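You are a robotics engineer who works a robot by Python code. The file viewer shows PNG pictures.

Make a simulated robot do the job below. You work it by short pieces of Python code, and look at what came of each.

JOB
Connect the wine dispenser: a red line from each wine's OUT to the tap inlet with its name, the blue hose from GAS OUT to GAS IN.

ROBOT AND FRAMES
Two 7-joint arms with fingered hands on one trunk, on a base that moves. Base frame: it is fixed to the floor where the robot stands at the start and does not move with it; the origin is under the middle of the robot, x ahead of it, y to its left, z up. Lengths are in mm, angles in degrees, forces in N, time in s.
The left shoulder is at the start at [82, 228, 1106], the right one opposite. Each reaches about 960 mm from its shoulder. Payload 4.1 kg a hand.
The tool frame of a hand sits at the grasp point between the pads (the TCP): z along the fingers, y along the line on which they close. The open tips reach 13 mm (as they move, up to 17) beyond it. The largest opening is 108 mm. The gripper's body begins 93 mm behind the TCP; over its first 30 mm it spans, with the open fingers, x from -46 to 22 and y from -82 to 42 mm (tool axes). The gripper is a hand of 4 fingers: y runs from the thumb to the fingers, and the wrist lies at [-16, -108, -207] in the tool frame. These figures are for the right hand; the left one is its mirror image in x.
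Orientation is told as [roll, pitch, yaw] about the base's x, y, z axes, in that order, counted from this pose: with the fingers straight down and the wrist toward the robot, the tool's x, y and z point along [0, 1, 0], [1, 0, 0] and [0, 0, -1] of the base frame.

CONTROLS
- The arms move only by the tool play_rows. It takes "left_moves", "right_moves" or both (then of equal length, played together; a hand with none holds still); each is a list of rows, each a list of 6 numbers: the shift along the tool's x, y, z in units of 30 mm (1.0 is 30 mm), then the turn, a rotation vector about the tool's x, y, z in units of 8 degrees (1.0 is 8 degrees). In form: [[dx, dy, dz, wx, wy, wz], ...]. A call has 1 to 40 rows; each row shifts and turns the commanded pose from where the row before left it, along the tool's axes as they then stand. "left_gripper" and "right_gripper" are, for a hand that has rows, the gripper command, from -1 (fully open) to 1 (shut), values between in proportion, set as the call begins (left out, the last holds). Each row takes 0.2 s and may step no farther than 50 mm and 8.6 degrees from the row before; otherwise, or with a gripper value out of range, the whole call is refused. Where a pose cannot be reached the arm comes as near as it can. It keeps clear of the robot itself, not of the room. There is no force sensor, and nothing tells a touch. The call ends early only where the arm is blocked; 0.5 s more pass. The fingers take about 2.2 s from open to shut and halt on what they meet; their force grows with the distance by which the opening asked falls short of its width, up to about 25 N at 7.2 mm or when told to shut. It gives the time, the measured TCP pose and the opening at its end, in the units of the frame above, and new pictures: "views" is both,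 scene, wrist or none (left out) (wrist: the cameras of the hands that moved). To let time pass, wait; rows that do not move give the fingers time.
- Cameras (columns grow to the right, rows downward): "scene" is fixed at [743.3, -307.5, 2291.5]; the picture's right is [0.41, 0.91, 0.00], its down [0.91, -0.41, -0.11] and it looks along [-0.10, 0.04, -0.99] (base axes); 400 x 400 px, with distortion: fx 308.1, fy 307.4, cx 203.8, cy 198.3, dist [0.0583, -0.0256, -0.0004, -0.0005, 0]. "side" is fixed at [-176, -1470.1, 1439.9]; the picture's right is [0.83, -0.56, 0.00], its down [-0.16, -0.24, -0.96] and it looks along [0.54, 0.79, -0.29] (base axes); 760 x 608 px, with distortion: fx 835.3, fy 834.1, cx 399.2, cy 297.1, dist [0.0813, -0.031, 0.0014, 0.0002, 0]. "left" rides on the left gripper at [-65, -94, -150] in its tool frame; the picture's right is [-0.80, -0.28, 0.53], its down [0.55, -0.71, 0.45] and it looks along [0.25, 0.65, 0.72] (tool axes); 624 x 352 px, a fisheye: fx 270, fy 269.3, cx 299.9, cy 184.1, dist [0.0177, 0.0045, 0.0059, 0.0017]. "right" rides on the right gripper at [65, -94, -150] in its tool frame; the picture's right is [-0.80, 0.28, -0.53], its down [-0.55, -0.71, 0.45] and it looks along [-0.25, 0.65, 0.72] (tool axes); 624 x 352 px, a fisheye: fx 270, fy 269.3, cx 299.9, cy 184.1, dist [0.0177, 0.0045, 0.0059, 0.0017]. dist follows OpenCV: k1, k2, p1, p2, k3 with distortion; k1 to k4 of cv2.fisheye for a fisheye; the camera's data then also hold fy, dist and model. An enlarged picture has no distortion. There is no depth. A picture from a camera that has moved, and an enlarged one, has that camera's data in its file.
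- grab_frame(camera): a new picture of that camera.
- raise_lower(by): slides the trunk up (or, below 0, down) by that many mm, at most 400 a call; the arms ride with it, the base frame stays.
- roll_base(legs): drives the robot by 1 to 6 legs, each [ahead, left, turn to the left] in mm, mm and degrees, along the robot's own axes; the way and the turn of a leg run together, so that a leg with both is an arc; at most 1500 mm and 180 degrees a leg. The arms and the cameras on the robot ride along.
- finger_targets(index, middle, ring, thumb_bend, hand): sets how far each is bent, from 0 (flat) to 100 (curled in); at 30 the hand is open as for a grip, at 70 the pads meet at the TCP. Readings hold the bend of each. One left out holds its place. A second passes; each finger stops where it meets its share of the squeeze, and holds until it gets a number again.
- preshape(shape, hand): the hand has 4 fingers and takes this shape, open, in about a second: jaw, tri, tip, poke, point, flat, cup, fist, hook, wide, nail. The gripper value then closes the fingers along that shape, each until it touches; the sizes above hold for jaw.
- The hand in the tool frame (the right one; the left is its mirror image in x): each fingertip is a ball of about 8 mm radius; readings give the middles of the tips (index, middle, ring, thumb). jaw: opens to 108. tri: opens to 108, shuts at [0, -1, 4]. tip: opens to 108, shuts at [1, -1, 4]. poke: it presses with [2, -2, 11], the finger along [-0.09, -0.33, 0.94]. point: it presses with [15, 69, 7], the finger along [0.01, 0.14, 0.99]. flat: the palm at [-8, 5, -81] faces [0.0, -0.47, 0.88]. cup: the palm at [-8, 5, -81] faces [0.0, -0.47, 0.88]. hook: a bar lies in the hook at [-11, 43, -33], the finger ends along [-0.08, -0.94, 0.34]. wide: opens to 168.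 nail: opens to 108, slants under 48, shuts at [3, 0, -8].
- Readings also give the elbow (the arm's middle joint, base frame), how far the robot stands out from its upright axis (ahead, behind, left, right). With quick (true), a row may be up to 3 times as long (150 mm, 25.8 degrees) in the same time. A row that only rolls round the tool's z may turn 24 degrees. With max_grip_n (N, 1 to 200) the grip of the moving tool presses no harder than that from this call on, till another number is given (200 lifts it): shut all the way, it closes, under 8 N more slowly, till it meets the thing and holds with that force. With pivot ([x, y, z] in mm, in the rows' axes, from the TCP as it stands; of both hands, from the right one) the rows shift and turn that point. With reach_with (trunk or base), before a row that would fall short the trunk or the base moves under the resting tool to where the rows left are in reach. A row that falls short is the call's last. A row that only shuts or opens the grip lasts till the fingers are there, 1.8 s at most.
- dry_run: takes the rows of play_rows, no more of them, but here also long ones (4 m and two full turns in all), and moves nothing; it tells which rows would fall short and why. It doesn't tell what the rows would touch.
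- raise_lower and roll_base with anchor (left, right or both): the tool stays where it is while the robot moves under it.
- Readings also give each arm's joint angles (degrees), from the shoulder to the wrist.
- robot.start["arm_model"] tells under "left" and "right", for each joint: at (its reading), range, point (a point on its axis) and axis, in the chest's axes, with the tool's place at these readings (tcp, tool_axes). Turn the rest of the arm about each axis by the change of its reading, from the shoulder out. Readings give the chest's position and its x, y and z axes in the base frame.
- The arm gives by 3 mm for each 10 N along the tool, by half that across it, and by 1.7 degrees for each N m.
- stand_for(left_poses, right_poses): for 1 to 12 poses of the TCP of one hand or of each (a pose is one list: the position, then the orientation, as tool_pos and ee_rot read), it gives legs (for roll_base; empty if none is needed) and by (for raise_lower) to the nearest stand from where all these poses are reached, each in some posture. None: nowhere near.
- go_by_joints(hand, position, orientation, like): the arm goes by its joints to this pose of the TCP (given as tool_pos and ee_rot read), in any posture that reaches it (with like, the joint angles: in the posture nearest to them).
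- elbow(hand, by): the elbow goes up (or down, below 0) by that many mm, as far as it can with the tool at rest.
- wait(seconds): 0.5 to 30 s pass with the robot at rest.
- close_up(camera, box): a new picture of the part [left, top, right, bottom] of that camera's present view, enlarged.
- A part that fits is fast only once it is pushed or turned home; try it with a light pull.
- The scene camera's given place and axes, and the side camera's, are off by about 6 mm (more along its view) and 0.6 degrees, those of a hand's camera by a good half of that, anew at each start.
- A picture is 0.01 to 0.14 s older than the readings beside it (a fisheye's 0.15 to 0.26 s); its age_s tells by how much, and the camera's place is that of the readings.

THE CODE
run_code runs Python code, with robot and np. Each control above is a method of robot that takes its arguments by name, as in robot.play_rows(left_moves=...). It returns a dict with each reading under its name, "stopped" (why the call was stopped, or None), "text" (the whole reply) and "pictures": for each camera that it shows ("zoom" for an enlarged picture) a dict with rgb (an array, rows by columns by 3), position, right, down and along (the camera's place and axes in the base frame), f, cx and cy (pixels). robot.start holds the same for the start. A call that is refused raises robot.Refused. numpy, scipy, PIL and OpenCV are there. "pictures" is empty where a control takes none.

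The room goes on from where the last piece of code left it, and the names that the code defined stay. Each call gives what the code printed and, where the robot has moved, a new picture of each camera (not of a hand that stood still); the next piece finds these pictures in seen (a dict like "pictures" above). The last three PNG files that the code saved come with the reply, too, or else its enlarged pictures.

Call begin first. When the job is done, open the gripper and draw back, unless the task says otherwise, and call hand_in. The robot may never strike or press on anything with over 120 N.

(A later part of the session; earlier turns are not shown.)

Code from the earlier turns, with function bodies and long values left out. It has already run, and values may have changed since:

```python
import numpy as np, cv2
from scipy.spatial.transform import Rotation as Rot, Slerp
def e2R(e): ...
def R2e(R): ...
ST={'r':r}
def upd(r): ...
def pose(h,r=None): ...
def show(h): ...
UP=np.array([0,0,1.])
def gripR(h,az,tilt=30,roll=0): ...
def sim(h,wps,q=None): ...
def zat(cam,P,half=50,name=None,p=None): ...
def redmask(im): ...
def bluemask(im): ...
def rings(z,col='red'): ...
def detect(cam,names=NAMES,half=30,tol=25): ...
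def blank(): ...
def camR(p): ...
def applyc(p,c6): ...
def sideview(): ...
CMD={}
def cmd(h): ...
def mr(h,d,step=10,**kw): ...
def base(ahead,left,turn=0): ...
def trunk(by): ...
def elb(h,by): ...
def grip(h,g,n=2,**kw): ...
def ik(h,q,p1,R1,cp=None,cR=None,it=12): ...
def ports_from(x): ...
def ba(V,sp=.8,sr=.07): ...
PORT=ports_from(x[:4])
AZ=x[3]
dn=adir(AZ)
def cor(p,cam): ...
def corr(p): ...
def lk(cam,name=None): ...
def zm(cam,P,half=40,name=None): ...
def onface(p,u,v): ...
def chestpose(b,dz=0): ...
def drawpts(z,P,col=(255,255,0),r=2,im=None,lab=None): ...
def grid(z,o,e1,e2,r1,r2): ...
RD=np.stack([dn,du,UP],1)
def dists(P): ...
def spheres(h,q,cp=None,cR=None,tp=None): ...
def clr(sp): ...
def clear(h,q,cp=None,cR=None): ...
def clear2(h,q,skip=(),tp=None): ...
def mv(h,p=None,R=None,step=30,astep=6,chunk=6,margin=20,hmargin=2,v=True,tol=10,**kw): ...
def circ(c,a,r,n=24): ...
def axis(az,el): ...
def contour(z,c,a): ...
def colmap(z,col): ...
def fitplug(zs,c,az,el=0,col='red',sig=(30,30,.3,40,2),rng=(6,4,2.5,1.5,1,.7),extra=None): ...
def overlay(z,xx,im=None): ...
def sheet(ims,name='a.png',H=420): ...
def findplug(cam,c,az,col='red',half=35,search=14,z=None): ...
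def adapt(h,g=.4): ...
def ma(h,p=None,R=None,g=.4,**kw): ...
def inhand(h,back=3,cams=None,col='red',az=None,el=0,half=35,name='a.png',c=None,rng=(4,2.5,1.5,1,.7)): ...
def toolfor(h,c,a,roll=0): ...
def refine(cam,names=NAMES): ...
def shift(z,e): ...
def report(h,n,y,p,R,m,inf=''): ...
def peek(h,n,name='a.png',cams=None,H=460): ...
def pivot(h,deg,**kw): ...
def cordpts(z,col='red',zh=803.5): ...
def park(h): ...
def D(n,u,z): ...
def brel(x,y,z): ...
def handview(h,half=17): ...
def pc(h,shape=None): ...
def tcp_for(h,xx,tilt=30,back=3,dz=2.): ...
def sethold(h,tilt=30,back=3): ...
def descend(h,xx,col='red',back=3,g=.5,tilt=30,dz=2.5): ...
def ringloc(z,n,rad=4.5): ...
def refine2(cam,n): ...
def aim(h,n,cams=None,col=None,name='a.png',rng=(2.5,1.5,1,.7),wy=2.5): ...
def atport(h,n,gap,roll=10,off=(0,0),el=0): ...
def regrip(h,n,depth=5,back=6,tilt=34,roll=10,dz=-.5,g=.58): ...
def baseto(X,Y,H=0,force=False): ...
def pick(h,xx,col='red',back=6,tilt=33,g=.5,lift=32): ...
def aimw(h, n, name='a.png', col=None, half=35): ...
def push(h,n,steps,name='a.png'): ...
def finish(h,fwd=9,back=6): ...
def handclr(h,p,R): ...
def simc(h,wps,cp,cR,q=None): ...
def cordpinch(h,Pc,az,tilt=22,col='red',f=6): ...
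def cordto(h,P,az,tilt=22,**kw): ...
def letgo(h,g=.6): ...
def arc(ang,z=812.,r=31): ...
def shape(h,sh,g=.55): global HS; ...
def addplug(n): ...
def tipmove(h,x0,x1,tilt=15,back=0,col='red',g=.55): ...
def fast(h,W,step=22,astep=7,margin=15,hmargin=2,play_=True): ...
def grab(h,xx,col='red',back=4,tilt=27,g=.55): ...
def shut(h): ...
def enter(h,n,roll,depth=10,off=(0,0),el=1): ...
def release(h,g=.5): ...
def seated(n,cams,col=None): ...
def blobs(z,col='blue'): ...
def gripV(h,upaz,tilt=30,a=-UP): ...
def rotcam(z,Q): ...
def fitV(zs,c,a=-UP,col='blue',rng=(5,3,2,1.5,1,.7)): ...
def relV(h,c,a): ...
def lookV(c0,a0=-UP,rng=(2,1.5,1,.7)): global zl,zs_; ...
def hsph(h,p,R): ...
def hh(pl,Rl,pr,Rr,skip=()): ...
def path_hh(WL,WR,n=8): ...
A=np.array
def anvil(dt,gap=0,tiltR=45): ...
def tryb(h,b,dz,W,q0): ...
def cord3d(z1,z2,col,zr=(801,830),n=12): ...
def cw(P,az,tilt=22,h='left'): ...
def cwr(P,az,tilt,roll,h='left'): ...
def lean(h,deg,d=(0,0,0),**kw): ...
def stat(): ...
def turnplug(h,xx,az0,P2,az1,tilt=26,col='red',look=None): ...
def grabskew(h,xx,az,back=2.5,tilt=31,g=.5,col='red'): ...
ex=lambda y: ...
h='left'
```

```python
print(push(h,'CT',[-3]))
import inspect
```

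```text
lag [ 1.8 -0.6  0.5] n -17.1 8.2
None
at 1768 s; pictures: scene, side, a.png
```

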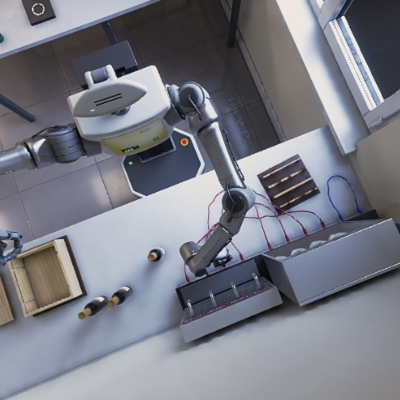

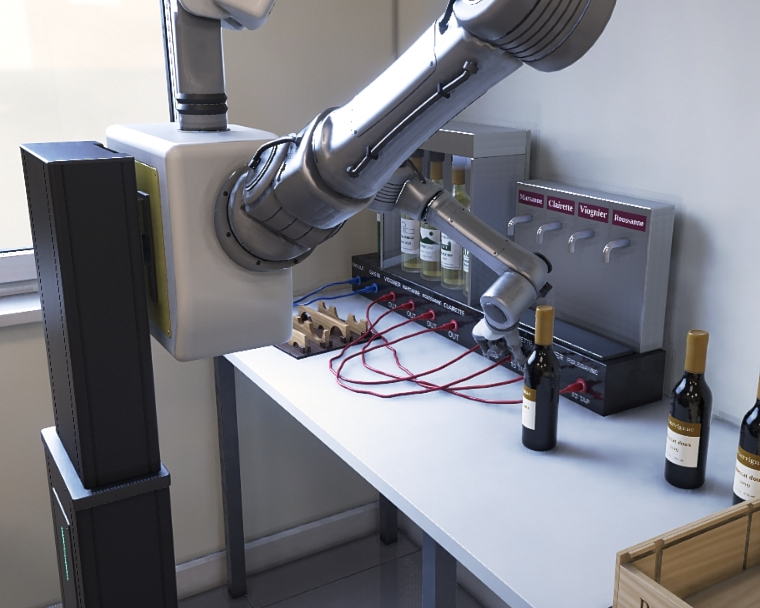

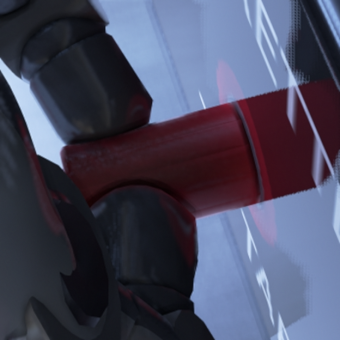

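```python
print(push(h,'CT',[4,4]))
```

```text
lag [-1.1 -0.4  1.1] n -16.0 8.9
lag [-5.3  0.3  1.3] n -16.1 9.8
None
at 1772 s; pictures: scene, side, a.png
```

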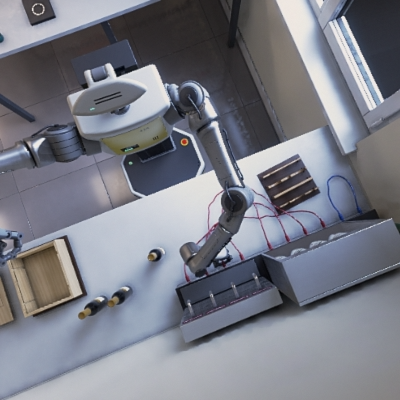

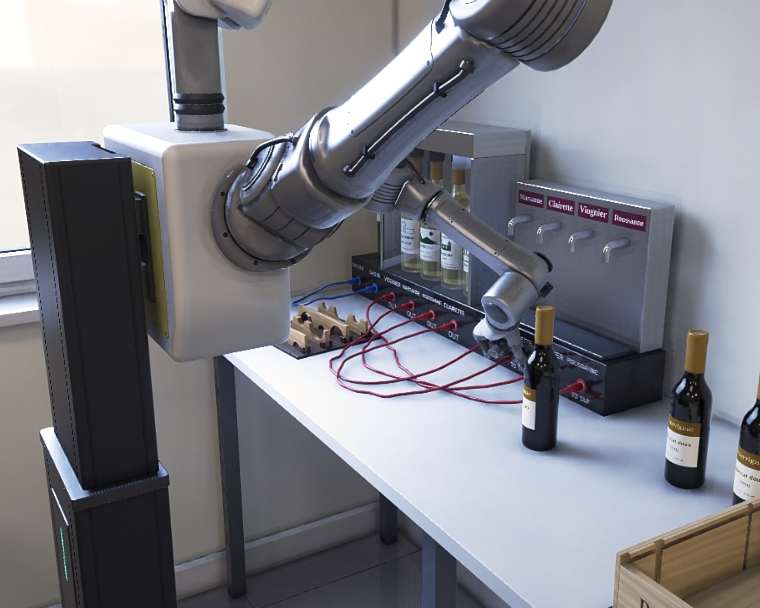

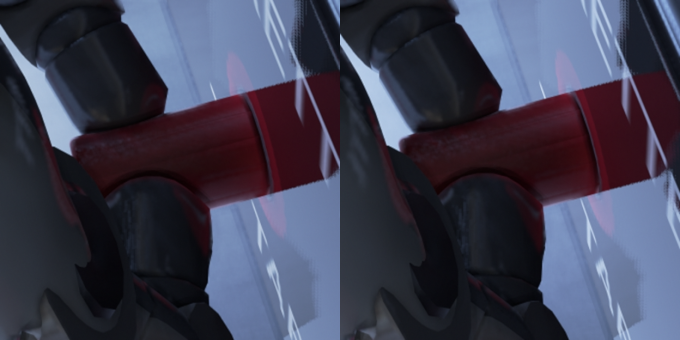

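```python
finish(h,2.5,6); addplug('CT')
ov,raw=seated('CT',['left','side'])
show(h)
sheet(ov+raw)
```

```text
left w 26.5 [-2.3, 20.9, -6.4] [-0.2, -22.0, -8.7]
CT front [ 0.3 -0.  -0.3] daz 0.2 el -0.5 [(42, 58, 0.11), (42, 58, 0.15)]
left [881.6, -287.0, 909.3] [-28.9, -0.1, 89.3] w 26.5 q [88.5, 28.4, -100.2, 79.9, -118.2, 93.6, -3.7] elb [682.6, -121.7, 1264.7]
at 1782 s; pictures: scene, left, side, a.png
```

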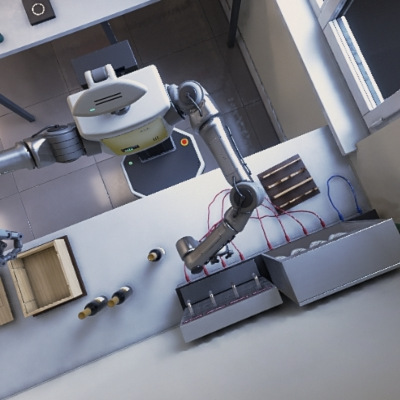

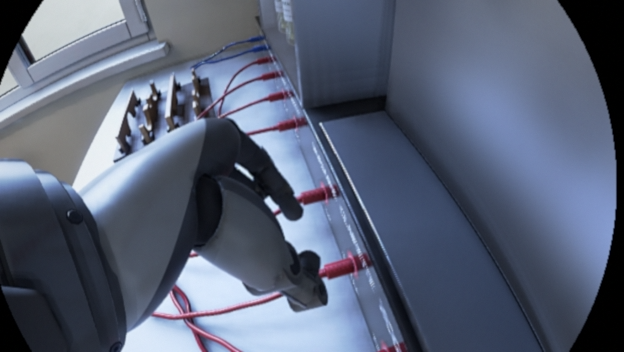

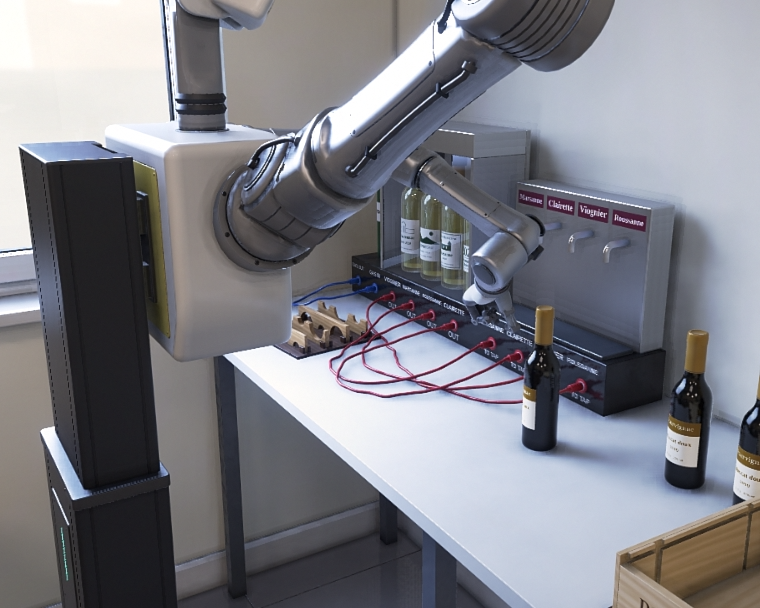

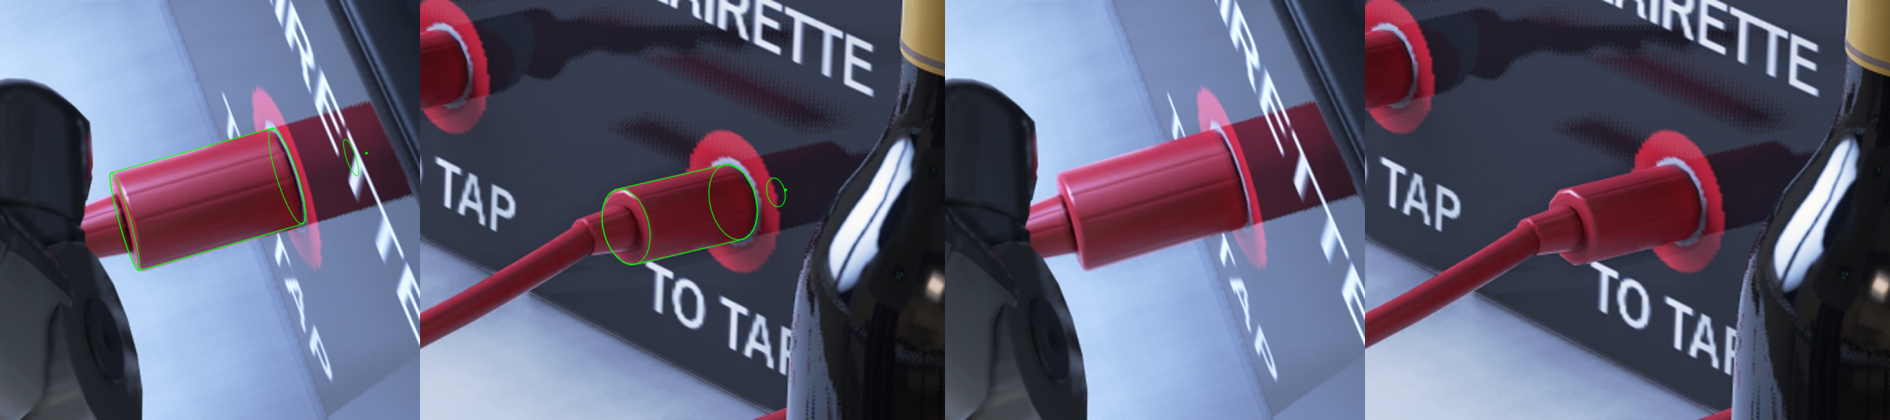

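```python
names=['GO','GI','VO','MO','RO','CO','MT','CT','VT','RT']
from PIL import Image
ims=[zm('side',PORT[n]-dn*10,12)['rgb'] for n in names]
def grid(ims,cols,sz,fn):
    ims=[np.array(Image.fromarray(i).resize((sz,sz),Image.LANCZOS)) for i in ims]
    while len(ims)%cols: ims.append(np.zeros_like(ims[0]))
    Image.fromarray(np.vstack([np.hstack(ims[i:i+cols]) for i in range(0,len(ims),cols)])).save(fn)
grid(ims,5,360,'all.png')
print(seen['left']['position'])
```

```text
[ 865.1 -380.6 1071.6]
at 1787 s; pictures: all.png
```

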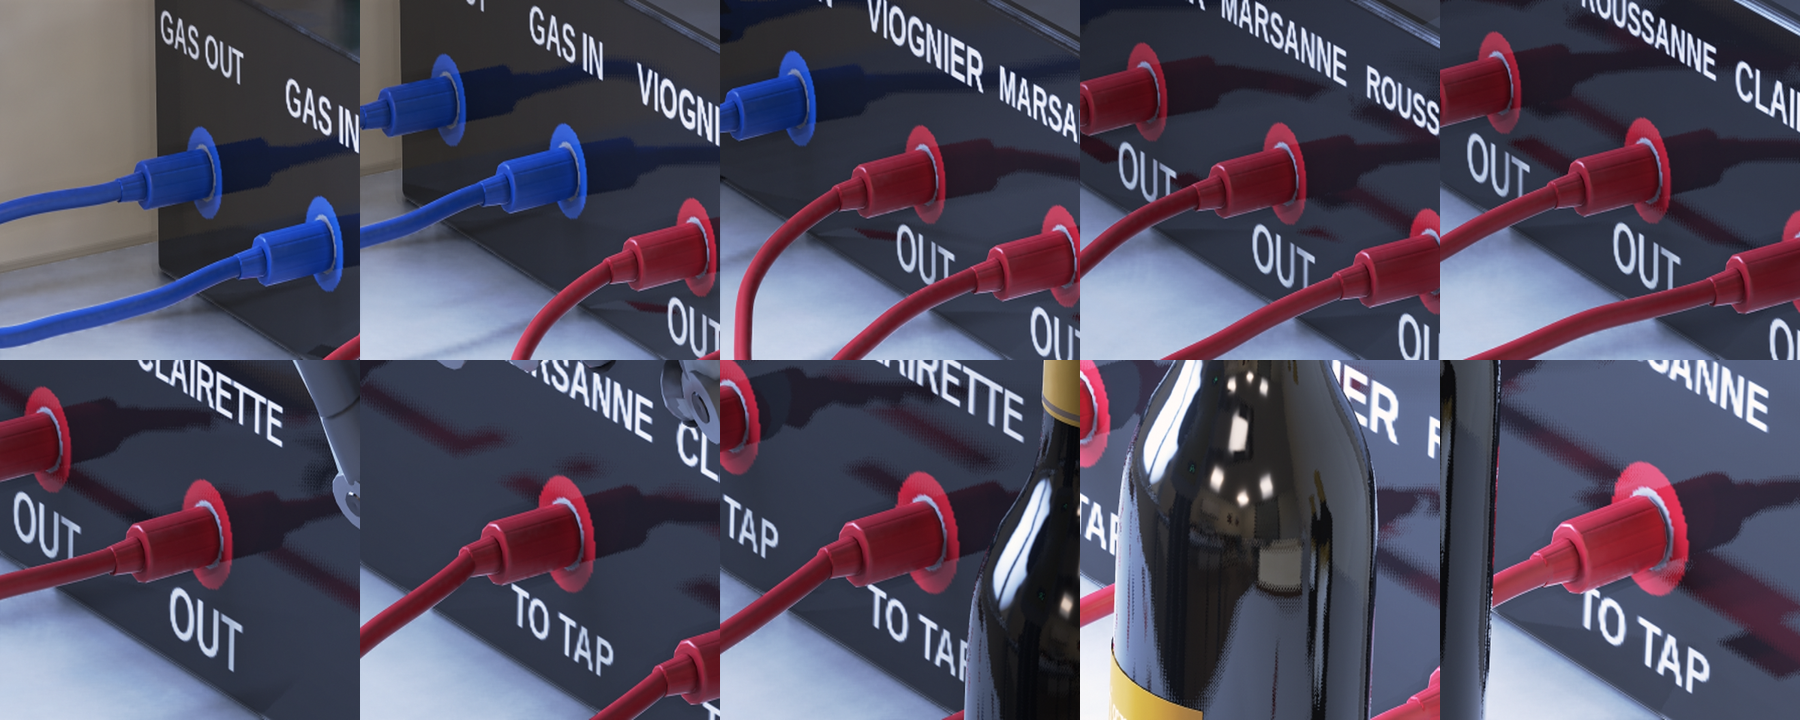

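```python
p0,R0=pose(h)
print(ST['r']['robot x, y, heading'])
for n in ('VT','RT'):
    d=PORT[n]-PORT['CT']
    print(n,handclr(h,p0+d,R0))
    R=gripR(h,AZ,30,0);p=PORT[n]-dn*18+UP*-1-R@pc(h)
    print('  grip',handclr(h,p,R))
sim(h,[(p0+PORT['VT']-PORT['CT'],R0),(p0+PORT['RT']-PORT['CT'],R0),(p,R)])
```

```text
[192.8, -376.2, -3.2]
VT [(10, 'bottle', 'w'), (57, 'taps', 'cam'), (63, 'plinth', 'fing'), (84, 'pVT', 'ring')]
  grip [(2, 'bottle', 'w'), (11, 'pVT', 'ring'), (20, 'plinth', 'fing'), (29, 'pCT', 'fing')]
RT [(-26, 'bottle', 'wrist'), (63, 'plinth', 'fing'), (84, 'pRT', 'ring'), (89, 'taps', 'cam')]
  grip [(-27, 'bottle', 'w'), (11, 'pRT', 'ring'), (20, 'plinth', 'fing'), (29, 'pVT', 'fing')]
[ 876.6 -376.9  909.3] q [  89.   16.  -98.   68. -116.   96.   -5.] err 0.000 end [(10, 'bottle', 'fore'), (54, 'taps', 'cam'), (61, 'plinth', 'fing')] worst (8, 'taps', 'fore')
[ 871.6 -466.7  909.3] q [  90.    2.  -96.   51. -116.   98.  -10.] err 0.000 end [(-23, 'bottle', 'wrist'), (61, 'plinth', 'fing'), (82, 'pRT', 'ring')] worst (-23, 'bottle', 'wrist')
[ 895.8 -469.6  829.5] q [  83.   -5.  -99.   35. -121.   88.  -15.] err 0.000 end [(-44, 'bottle', 'fore'), (8, 'pRT', 'ring'), (17, 'plinth', 'fing')] worst (-44, 'bottle', 'fore')
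at 1787 s; pictures: none, as the robot has not moved
```

```python
W=[cw([800,-250,990],-25,26),cw([670,-250,1080],-85,14)]
sim(h,W)
ma(h,*W[0])
show('right')
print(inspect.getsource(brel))
```

```text
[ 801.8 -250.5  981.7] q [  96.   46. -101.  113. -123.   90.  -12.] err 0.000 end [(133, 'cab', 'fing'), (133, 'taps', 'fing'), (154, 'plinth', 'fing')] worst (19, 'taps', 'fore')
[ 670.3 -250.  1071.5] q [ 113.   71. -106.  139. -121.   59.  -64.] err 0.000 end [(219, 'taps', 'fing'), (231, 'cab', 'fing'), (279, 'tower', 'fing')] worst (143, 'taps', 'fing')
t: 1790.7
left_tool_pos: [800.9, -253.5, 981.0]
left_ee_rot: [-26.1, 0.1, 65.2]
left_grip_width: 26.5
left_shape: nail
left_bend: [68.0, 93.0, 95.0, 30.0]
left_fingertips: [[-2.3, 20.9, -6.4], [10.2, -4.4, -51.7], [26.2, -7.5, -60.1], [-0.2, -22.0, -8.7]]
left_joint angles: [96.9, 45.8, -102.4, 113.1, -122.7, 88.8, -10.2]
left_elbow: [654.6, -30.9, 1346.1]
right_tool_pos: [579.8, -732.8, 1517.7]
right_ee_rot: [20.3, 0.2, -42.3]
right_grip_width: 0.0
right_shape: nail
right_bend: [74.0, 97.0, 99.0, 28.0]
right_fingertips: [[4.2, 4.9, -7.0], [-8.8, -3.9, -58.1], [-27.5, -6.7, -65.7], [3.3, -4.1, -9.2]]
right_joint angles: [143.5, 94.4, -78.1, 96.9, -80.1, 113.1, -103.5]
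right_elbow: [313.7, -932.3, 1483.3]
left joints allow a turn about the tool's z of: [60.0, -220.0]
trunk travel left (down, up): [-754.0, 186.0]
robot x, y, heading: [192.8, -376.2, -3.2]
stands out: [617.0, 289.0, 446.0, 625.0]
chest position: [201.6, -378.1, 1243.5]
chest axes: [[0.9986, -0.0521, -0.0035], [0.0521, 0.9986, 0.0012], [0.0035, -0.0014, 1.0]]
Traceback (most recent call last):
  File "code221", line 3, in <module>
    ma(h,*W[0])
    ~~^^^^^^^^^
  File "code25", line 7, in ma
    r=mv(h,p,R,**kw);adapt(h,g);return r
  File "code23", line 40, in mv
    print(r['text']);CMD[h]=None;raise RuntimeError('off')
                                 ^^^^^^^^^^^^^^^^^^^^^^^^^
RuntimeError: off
at 1791 s; pictures: scene, left, side
```

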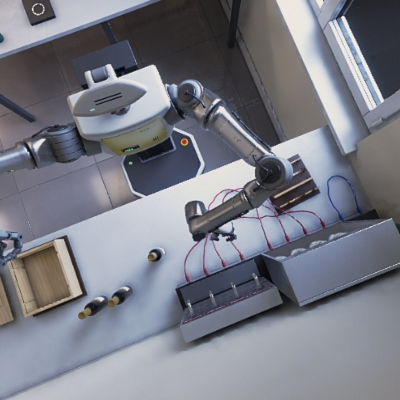

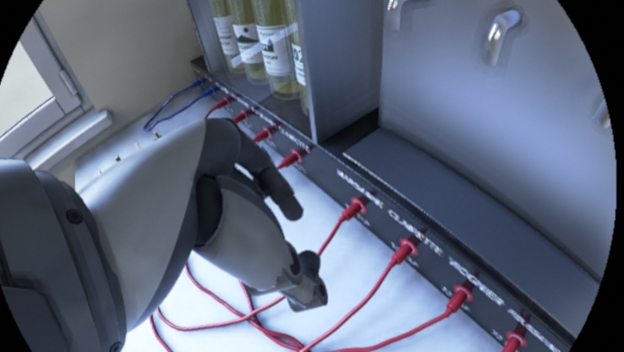

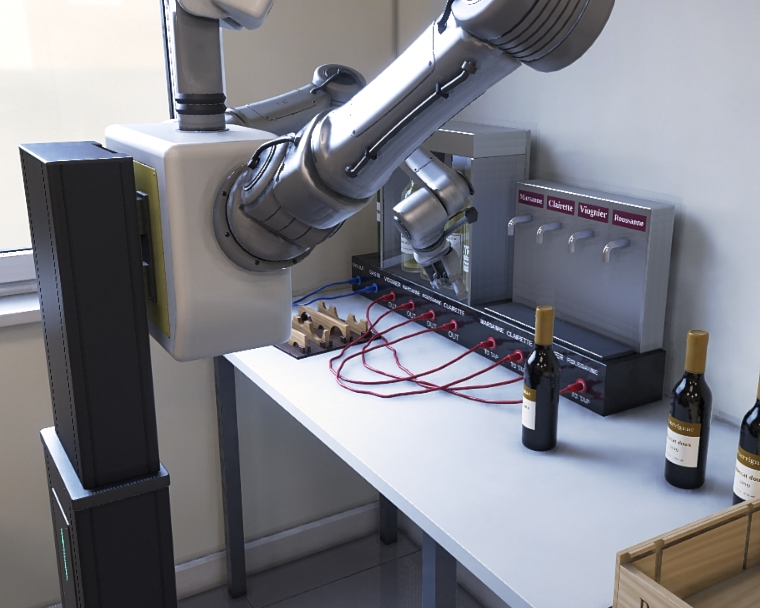

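```python
import types
used=set()
def allnames(c):
    s=set(c.co_names)
    for k in c.co_consts:
        if isinstance(k,types.CodeType): s|=allnames(k)
    return s
for k,v in list(globals().items()):
    if isinstance(v,types.FunctionType) and v.__code__.co_filename.startswith('code'):
        for nm in allnames(v.__code__)&{'R0','p0','W','grid','names','ims','p','R','d','n','f','ov','raw','r'}: print(k,'uses',nm)
```

```text
e2R uses R0
R2e uses R0
arc uses R
at 1791 s; pictures: none, as the robot has not moved
```

```python
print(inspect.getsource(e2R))
R0=np.array([[0,1,0],[1,0,0],[0,0,-1]],float).T
CMD.clear()
pm,Rm=pose('left')
print(np.degrees(np.linalg.norm(Rot.from_matrix(Rm.T@W[0][1]).as_rotvec())), R2e(Rm))
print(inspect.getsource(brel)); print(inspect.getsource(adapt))
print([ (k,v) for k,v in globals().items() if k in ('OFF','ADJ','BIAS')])
```

```text
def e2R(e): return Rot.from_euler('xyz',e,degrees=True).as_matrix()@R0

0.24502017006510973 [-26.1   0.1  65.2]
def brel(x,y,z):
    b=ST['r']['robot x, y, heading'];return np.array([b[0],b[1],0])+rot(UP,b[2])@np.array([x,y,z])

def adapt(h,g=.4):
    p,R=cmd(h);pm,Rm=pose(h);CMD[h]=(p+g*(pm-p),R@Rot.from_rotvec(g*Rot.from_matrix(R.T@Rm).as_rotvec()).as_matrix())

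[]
at 1791 s; pictures: none, as the robot has not moved
```

```python
_i=[zm('left',PORT[k]-dn*10,26)['rgb'] for k in ('MT','CT','VT','RT')]
grid(_i,4,440,'taps.png')
WP=[cw([670,-250,1080],-85,14),(brel(400,30,1520),gripR('left',-95,10))]
sim(h,WP)
ma(h,*WP[0])
```

```text
[ 670.3 -250.  1071.5] q [ 115.   71. -109.  139. -121.   58.  -63.] err 0.000 end [(219, 'taps', 'fing'), (231, 'cab', 'fing'), (279, 'tower', 'fing')] worst (143, 'taps', 'fing')
[ 593.9 -368.6 1520. ] q [ 153.   62.  -91.   91.  -59.   87. -115.] err 0.000 end [(404, 'wall', 'elbow'), (447, 'table', 'upper'), (454, 'cab', 'ring')] worst (229, 'taps', 'fing')
left [669.5, -244.6, 1071.9] [-14.0, -0.3, 4.7] w 26.5 q [113.9, 71.6, -108.2, 139.9, -122.7, 58.7, -62.9] elb [541.2, 91.0, 1452.6]
   err [-0.8  5.4  0.4] [(224, 'taps', 'fing'), (233, 'cab', 'fing'), (284, 'tower', 'fing')]
at 1798 s; pictures: scene, left, side, taps.png
```

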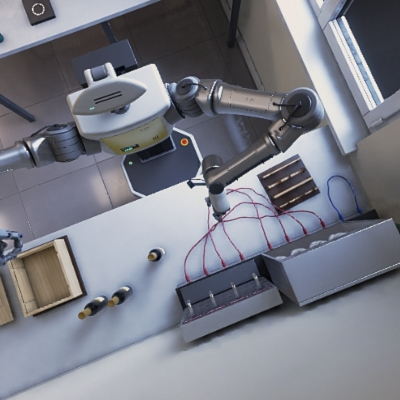

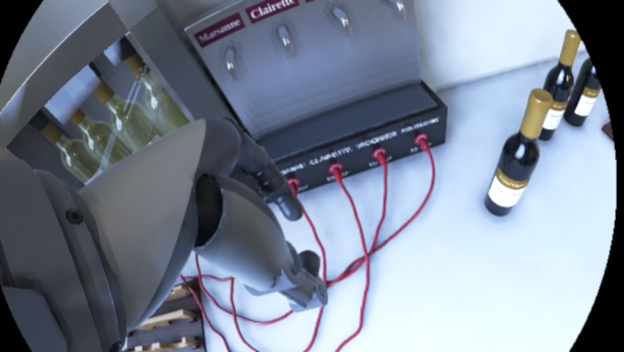

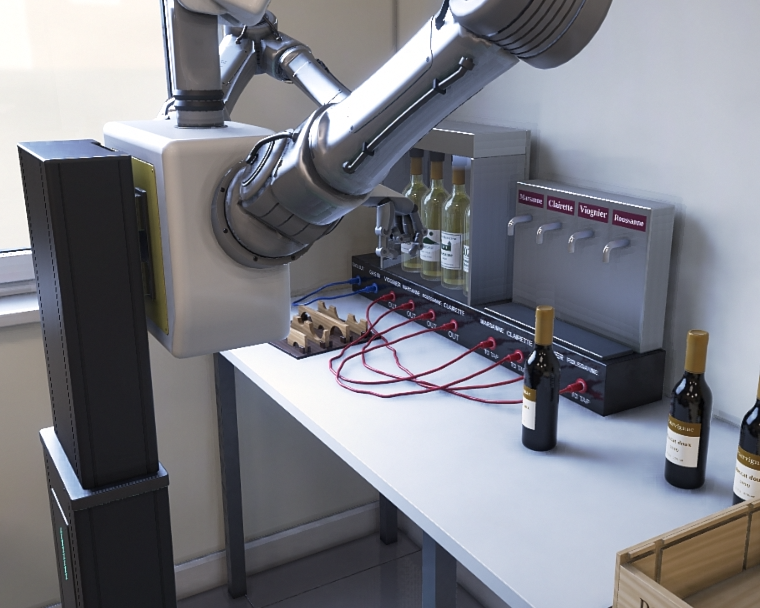

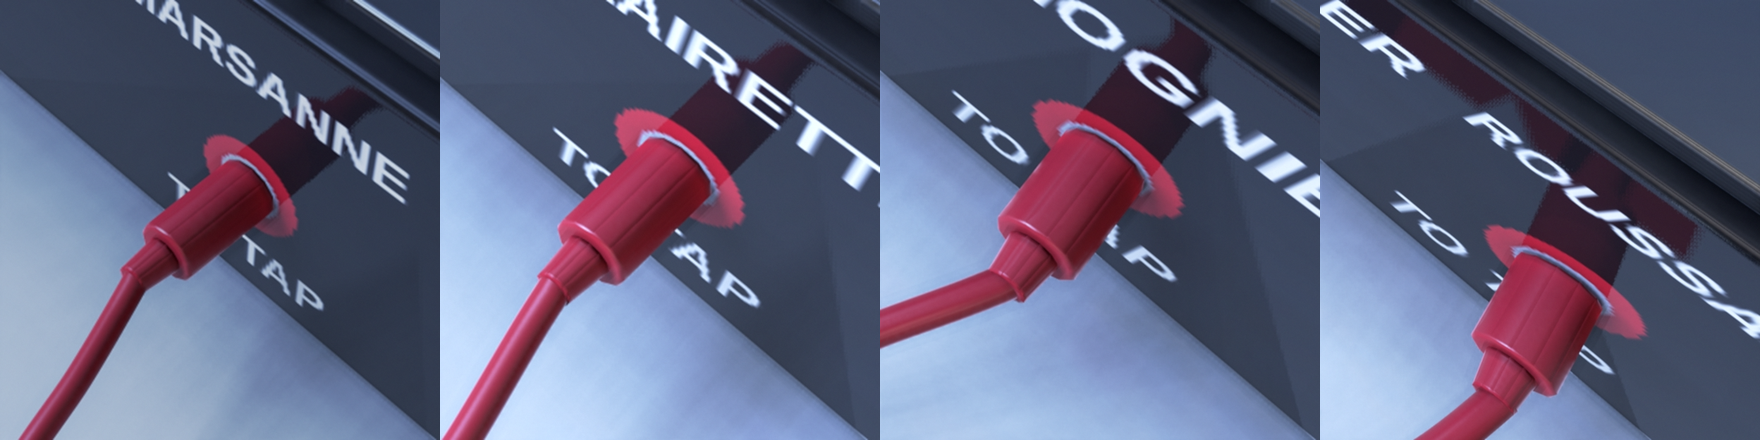

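```python
ma(h,*WP[1])
baseto(230,-260,0)
show('right')
Rr=gripR('right',AZ,30,0)
WR=[(A([660,-480,1300.]),gripR('right',50,18)),(A([780,-380,1130.]),gripR('right',20,25)),(PORT['RT']-dn*45+UP*75,Rr),(PORT['RT']-dn*18-Rr@pc('right'),Rr)]
sim('right',WR)
```

```text
left [595.6, -365.3, 1521.5] [-10.2, 0.0, -4.7] w 26.5 q [152.0, 62.8, -90.3, 91.6, -59.1, 87.4, -114.5] elb [433.8, 3.8, 1605.8]
   err [1.7 3.3 1.5] [(399, 'wall', 'elbow'), (451, 'table', 'upper'), (455, 'cab', 'ring')]
way (270, 'wall', 'elbow', 'left')
base [233.0, -258.7, 0.3]
right [636.2, -591.3, 1518.2] [20.1, 0.1, -39.0] w 0.0 q [143.2, 94.6, -78.2, 97.4, -80.0, 112.7, -103.2] elb [380.9, -804.1, 1483.8]
[ 660. -480. 1300.] q [130.  88. -86. 131. -85.  93. -67.] err 0.000 end [(279, 'bottle', 'ring'), (325, 'taps', 'fing'), (334, 'tower', 'fing')] worst (279, 'bottle', 'ring')
[ 780. -380. 1130.] q [ 115.   49.  -98.  118. -102.   95.  -12.] err 0.000 end [(145, 'bottle', 'ring'), (153, 'taps', 'fing'), (202, 'tower', 'fing')] worst (145, 'bottle', 'ring')
[ 866.4 -468.2  913.7] q [  92.   39. -109.   95. -118.   89.    5.] err 0.000 end [(36, 'bottle', 'fing'), (66, 'taps', 'cam'), (67, 'plinth', 'fing')] worst (36, 'bottle', 'fing')
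[ 895.8 -470.2  830.5] q [  84.   33. -111.   82. -122.   83.    3.] err 0.000 end [(8, 'pRT', 'ring'), (17, 'plinth', 'fing'), (37, 'table', 'ring')] worst (8, 'pRT', 'ring')
at 1808 s; pictures: scene, right, left, side
```

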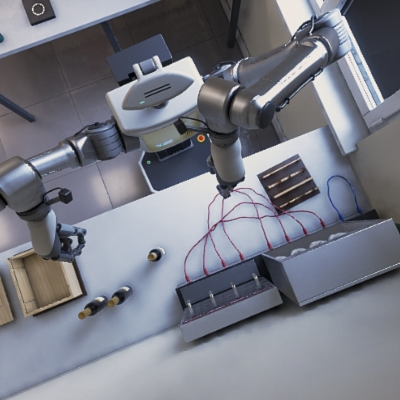

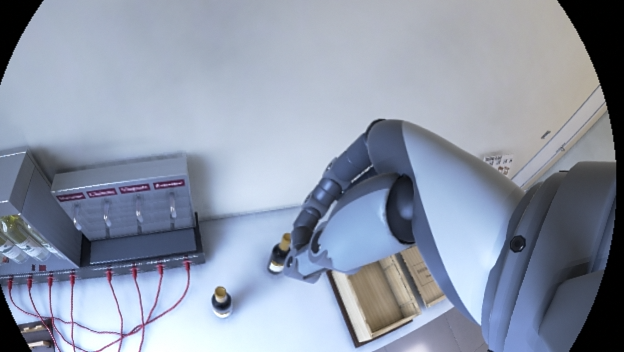

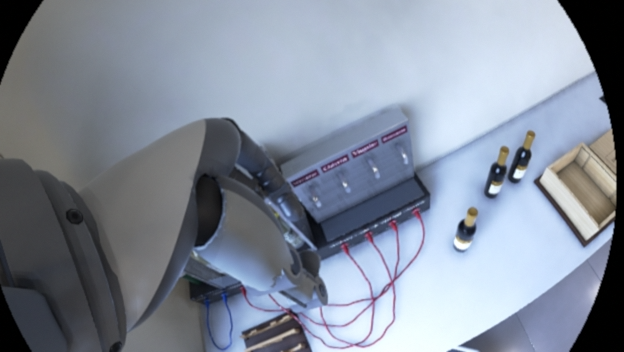

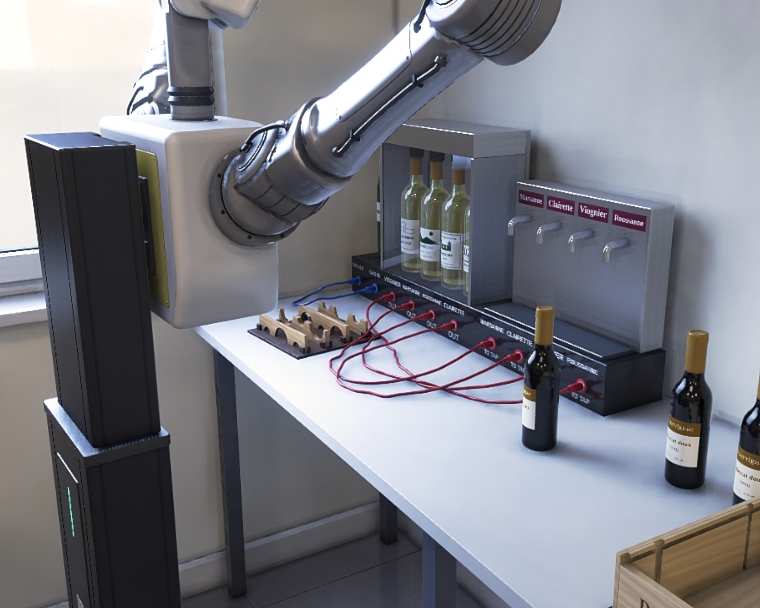

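```python
sim('left',[(brel(400,150,1540),gripR('left',-90,10))])
ma('left',brel(400,150,1540),gripR('left',-90,10))
h='right'
ma(h,*WR[0]); ma(h,*WR[1])
grip(h,.5,n=4)
ma(h,PORT['RT']-dn*40+UP*110+A([0,40,0]),Rr)
ov,raw=seated('RT',['right','side']); ov2,raw2=seated('VT',['right'])
sheet(raw+raw2)
```

```text
[ 632.2 -106.6 1540. ] q [ 151.   76.  -91.   91.  -61.   94. -125.] err 0.000 end [(196, 'wall', 'elbow'), (383, 'cab', 'fing'), (445, 'table', 'upper')] worst (196, 'wall', 'elbow')
left [630.4, -110.4, 1543.3] [-10.2, 0.1, 0.0] w 26.5 q [151.3, 75.7, -89.7, 91.4, -60.5, 94.6, -124.7] elb [416.8, 208.4, 1570.5]
   err [-1.8 -3.8  3.3] [(197, 'wall', 'elbow'), (389, 'cab', 'fing'), (446, 'table', 'upper')]
right [659.7, -480.1, 1300.0] [18.0, -0.1, -40.0] w 0.0 q [129.5, 88.0, -84.6, 131.8, -84.7, 93.1, -65.7] elb [440.7, -793.7, 1481.7]
   err [-0.3 -0.1  0. ] [(280, 'bottle', 'ring'), (327, 'taps', 'fing'), (337, 'tower', 'fing')]
right [781.8, -379.1, 1130.2] [25.1, -0.1, -70.0] w 0.0 q [113.9, 48.6, -97.3, 118.2, -102.6, 95.9, -11.7] elb [637.4, -612.4, 1459.3]
   err [1.8 0.9 0.2] [(145, 'bottle', 'ring'), (154, 'taps', 'fing'), (203, 'tower', 'fing')]
right w 27.2 [1.3, 21.0, -8.4] [0.0, -22.4, -8.9]
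right [872.4, -429.2, 950.0] [30.3, -0.1, -93.0] w 27.3 q [94.8, 36.6, -106.4, 94.3, -114.0, 92.7, 4.3] elb [696.5, -573.2, 1322.1]
   err [ 1.  -0.7  1.3] [(67, 'taps', 'cam'), (75, 'bottle', 'fing'), (91, 'plinth', 'ring')]
RT front [-1.8 -1.6  0.4] daz -1.3 el 1.1 [(34, 58, 0.05), (44, 58, 0.17)]
VT front [-0.6 -1.6  0.6] daz -0.1 el 0.1 [(43, 58, 0.04)]
at 1824 s; pictures: scene, right, left, side, a.png
```

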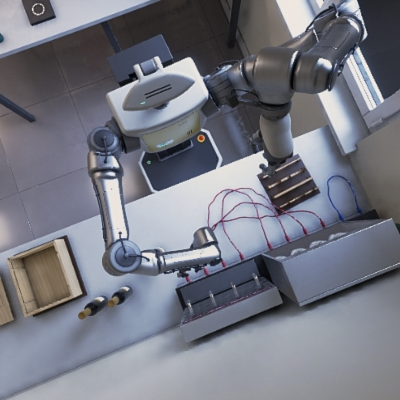

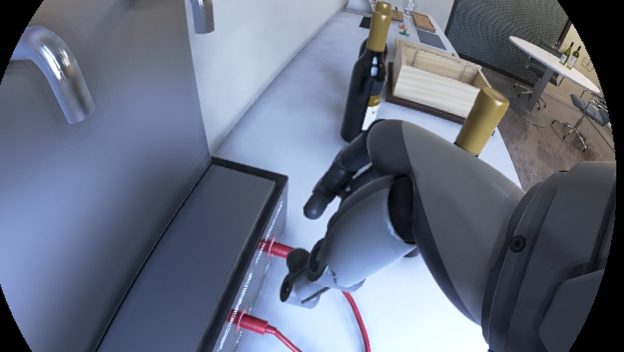

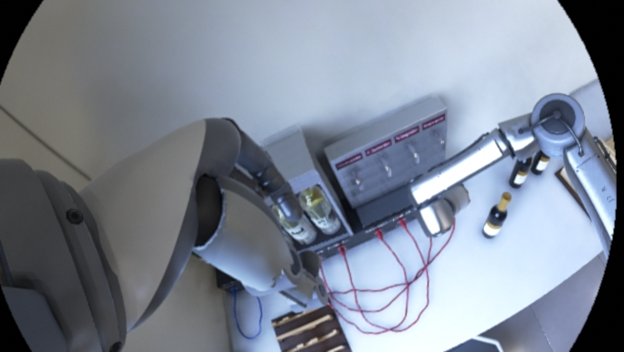

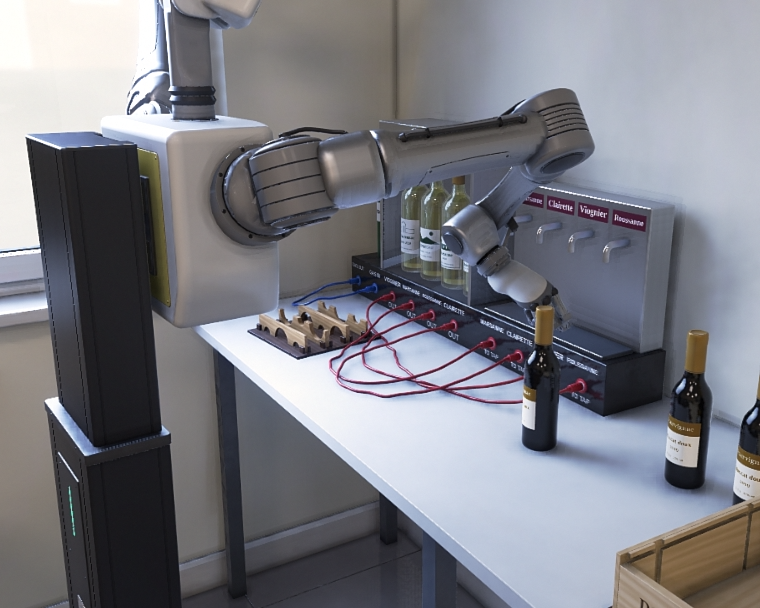

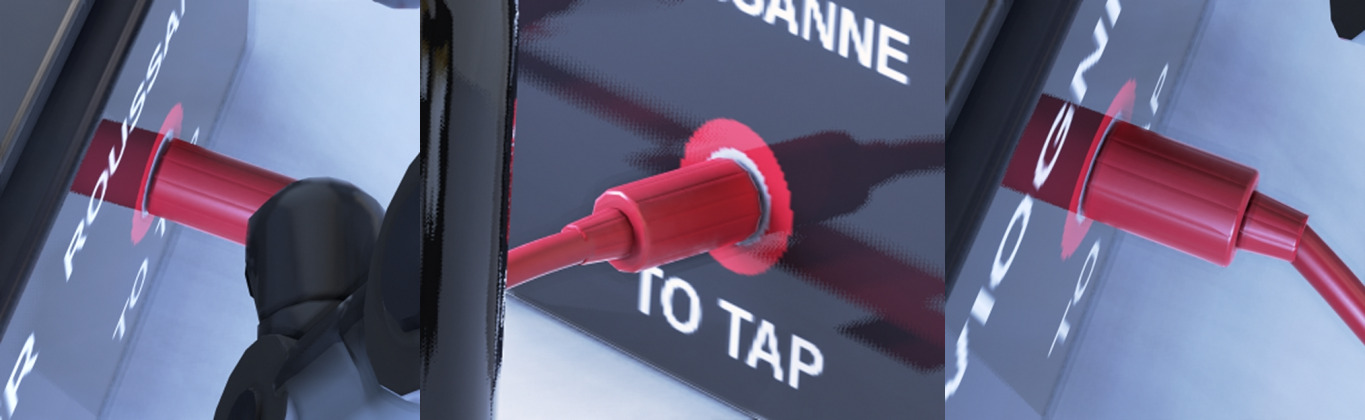

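```python
pg=PORT['RT']-dn*(26-12.3+5.5)-UP*1-Rr@pc(h)
ma(h,pg+UP*45-dn*8,Rr,step=20)
e=refine2(h,'RT')
ma(h,pg+UP*20-dn*2,Rr,step=8)
peek(h,'RT')
```

```text
right [887.6, -470.0, 877.1] [30.0, -0.1, -93.1] w 27.3 q [87.9, 36.4, -109.7, 88.8, -120.2, 86.4, 3.6] elb [696.1, -586.8, 1272.5]
   err [ 1.  -0.4  2.6] [(31, 'plinth', 'fing'), (48, 'pRT', 'ring'), (50, 'bottle', 'fing')]
ring right score 0.066 [ 1.  -0.1  0.2]; right [894.1, -469.4, 851.5] [30.0, -0.1, -93.1] w 27.3 q [85.4, 34.4, -110.1, 85.0, -121.6, 84.8, 3.4] elb [698.6, -579.5, 1251.0]
   err [1.5 0.6 2. ] [(22, 'plinth', 'fing'), (23, 'pRT', 'ring'), (50, 'taps', 'cam')]
at 1827 s; pictures: scene, right, side, a.png
```

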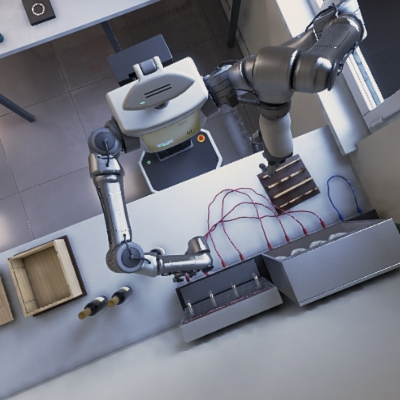

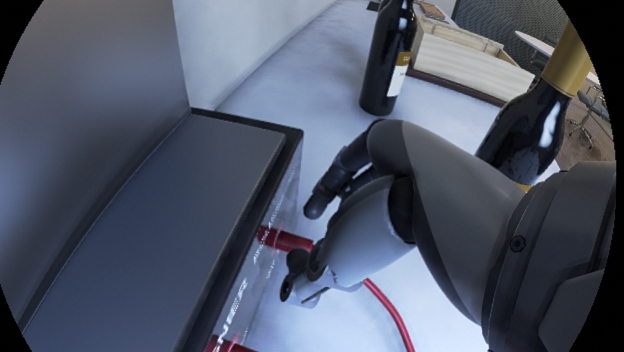

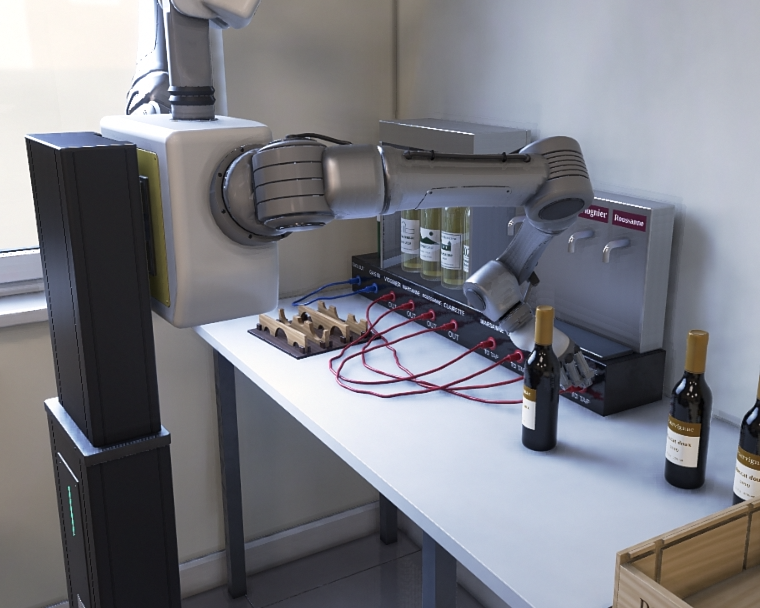

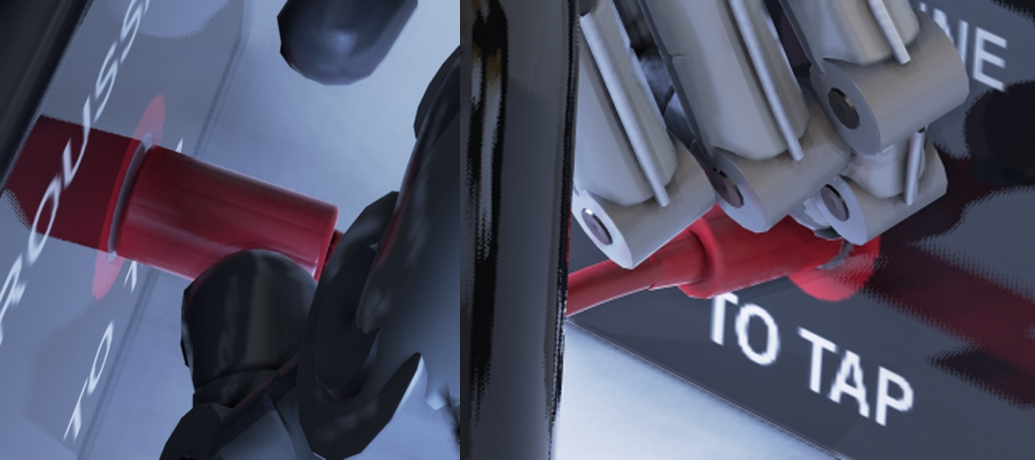

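```python
im=regrip(h,'RT',depth=12.3,back=5.0,tilt=30,roll=0,dz=-1,g=.56)
show(h)
sheet([im,zm(h,PORT['RT']-dn*12,32)['rgb']])
```

```text
right w 22.6 [1.6, 20.4, -7.2] [0.7, -20.9, -9.6]
ring right score 0.028 [2.1 0.1 0.3]; corr [-0.9 -0.1 -0.5]
right w 8.3 [3.3, 10.2, -8.3] [2.1, -12.9, -10.1]
right [893.7, -471.3, 827.4] [30.1, -0.1, -93.2] w 8.3 q [83.3, 33.0, -110.6, 82.6, -123.0, 83.6, 3.8] elb [695.7, -577.7, 1233.1]
at 1833 s; pictures: scene, right, side, a.png
```

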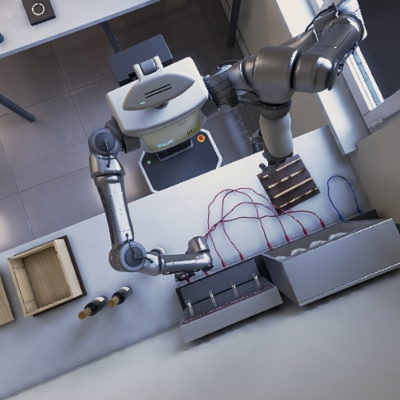

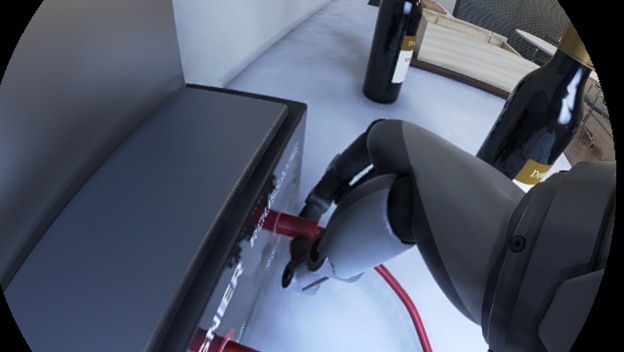

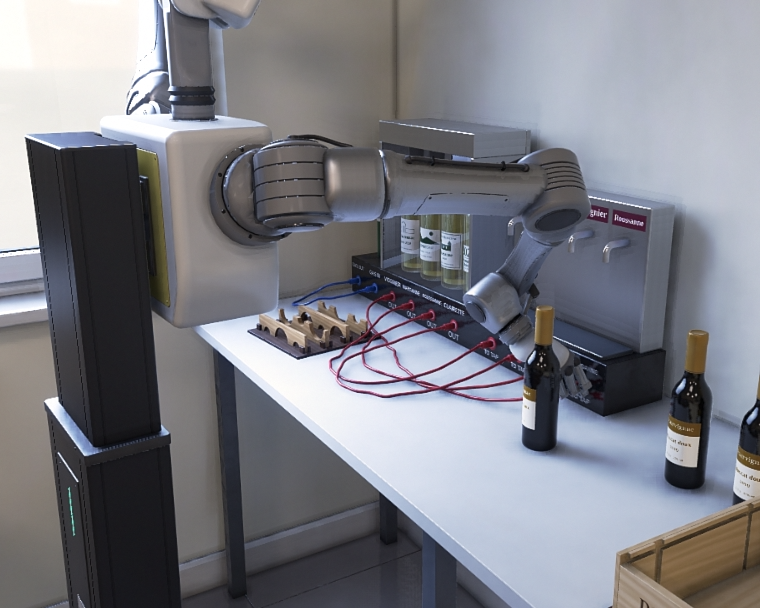

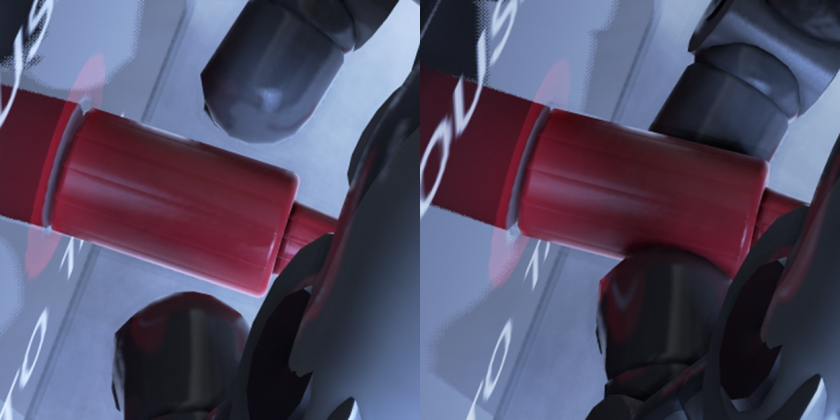

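```python
grip(h,.58,n=4)
mr(h,UP*2.8+dn*1.5,step=2,v=False)
grip(h,1,n=6,max_grip_n=200)
show(h); print((pose(h)[0]-cmd(h)[0])@RD)
peek(h,'RT')
```

```text
right w 24.4 [1.3, 19.4, -7.7] [0.4, -20.1, -9.2]
right w 10.2 [2.5, 10.9, -7.8] [0.9, -13.9, -10.5]
right [895.8, -471.1, 831.4] [30.1, -0.1, -93.2] w 10.2 q [83.6, 33.1, -110.4, 82.7, -122.8, 83.6, 3.5] elb [698.0, -578.7, 1237.9]
[-0.7 -0.9 -0.9]
at 1838 s; pictures: scene, right, side, a.png
```

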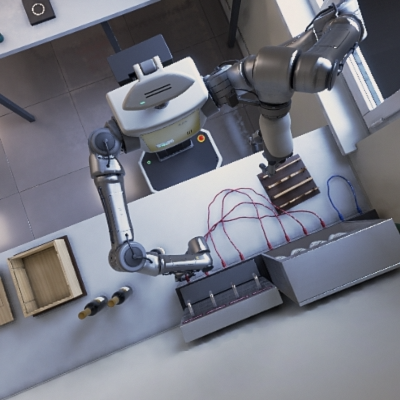

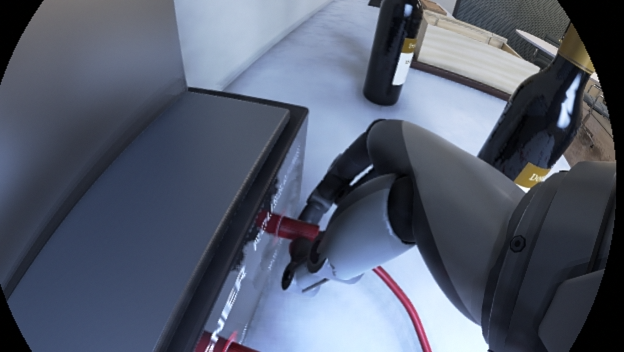

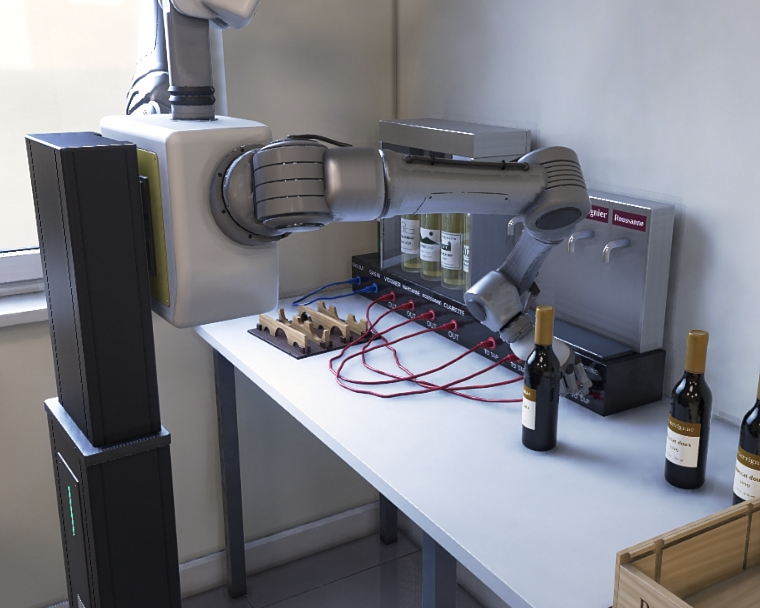

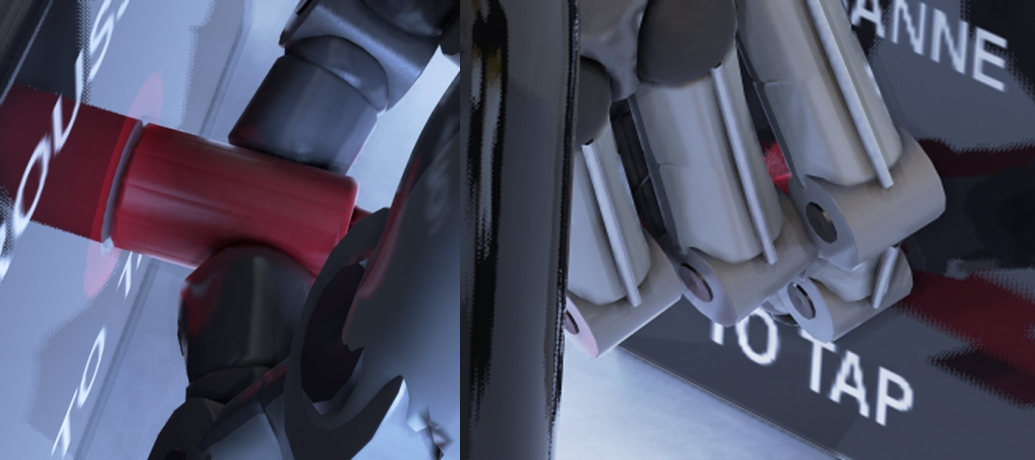

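```python
push(h,'RT',[3,2.5,2])
```

```text
lag [-3.4 -0.7 -1. ] n -15.2 9.6
lag [-5.  -0.1 -1.2] n -14.2 10.4
lag [-6.8 -0.3 -1.2] n -14.0 10.3
at 1841 s; pictures: scene, side, a.png
```

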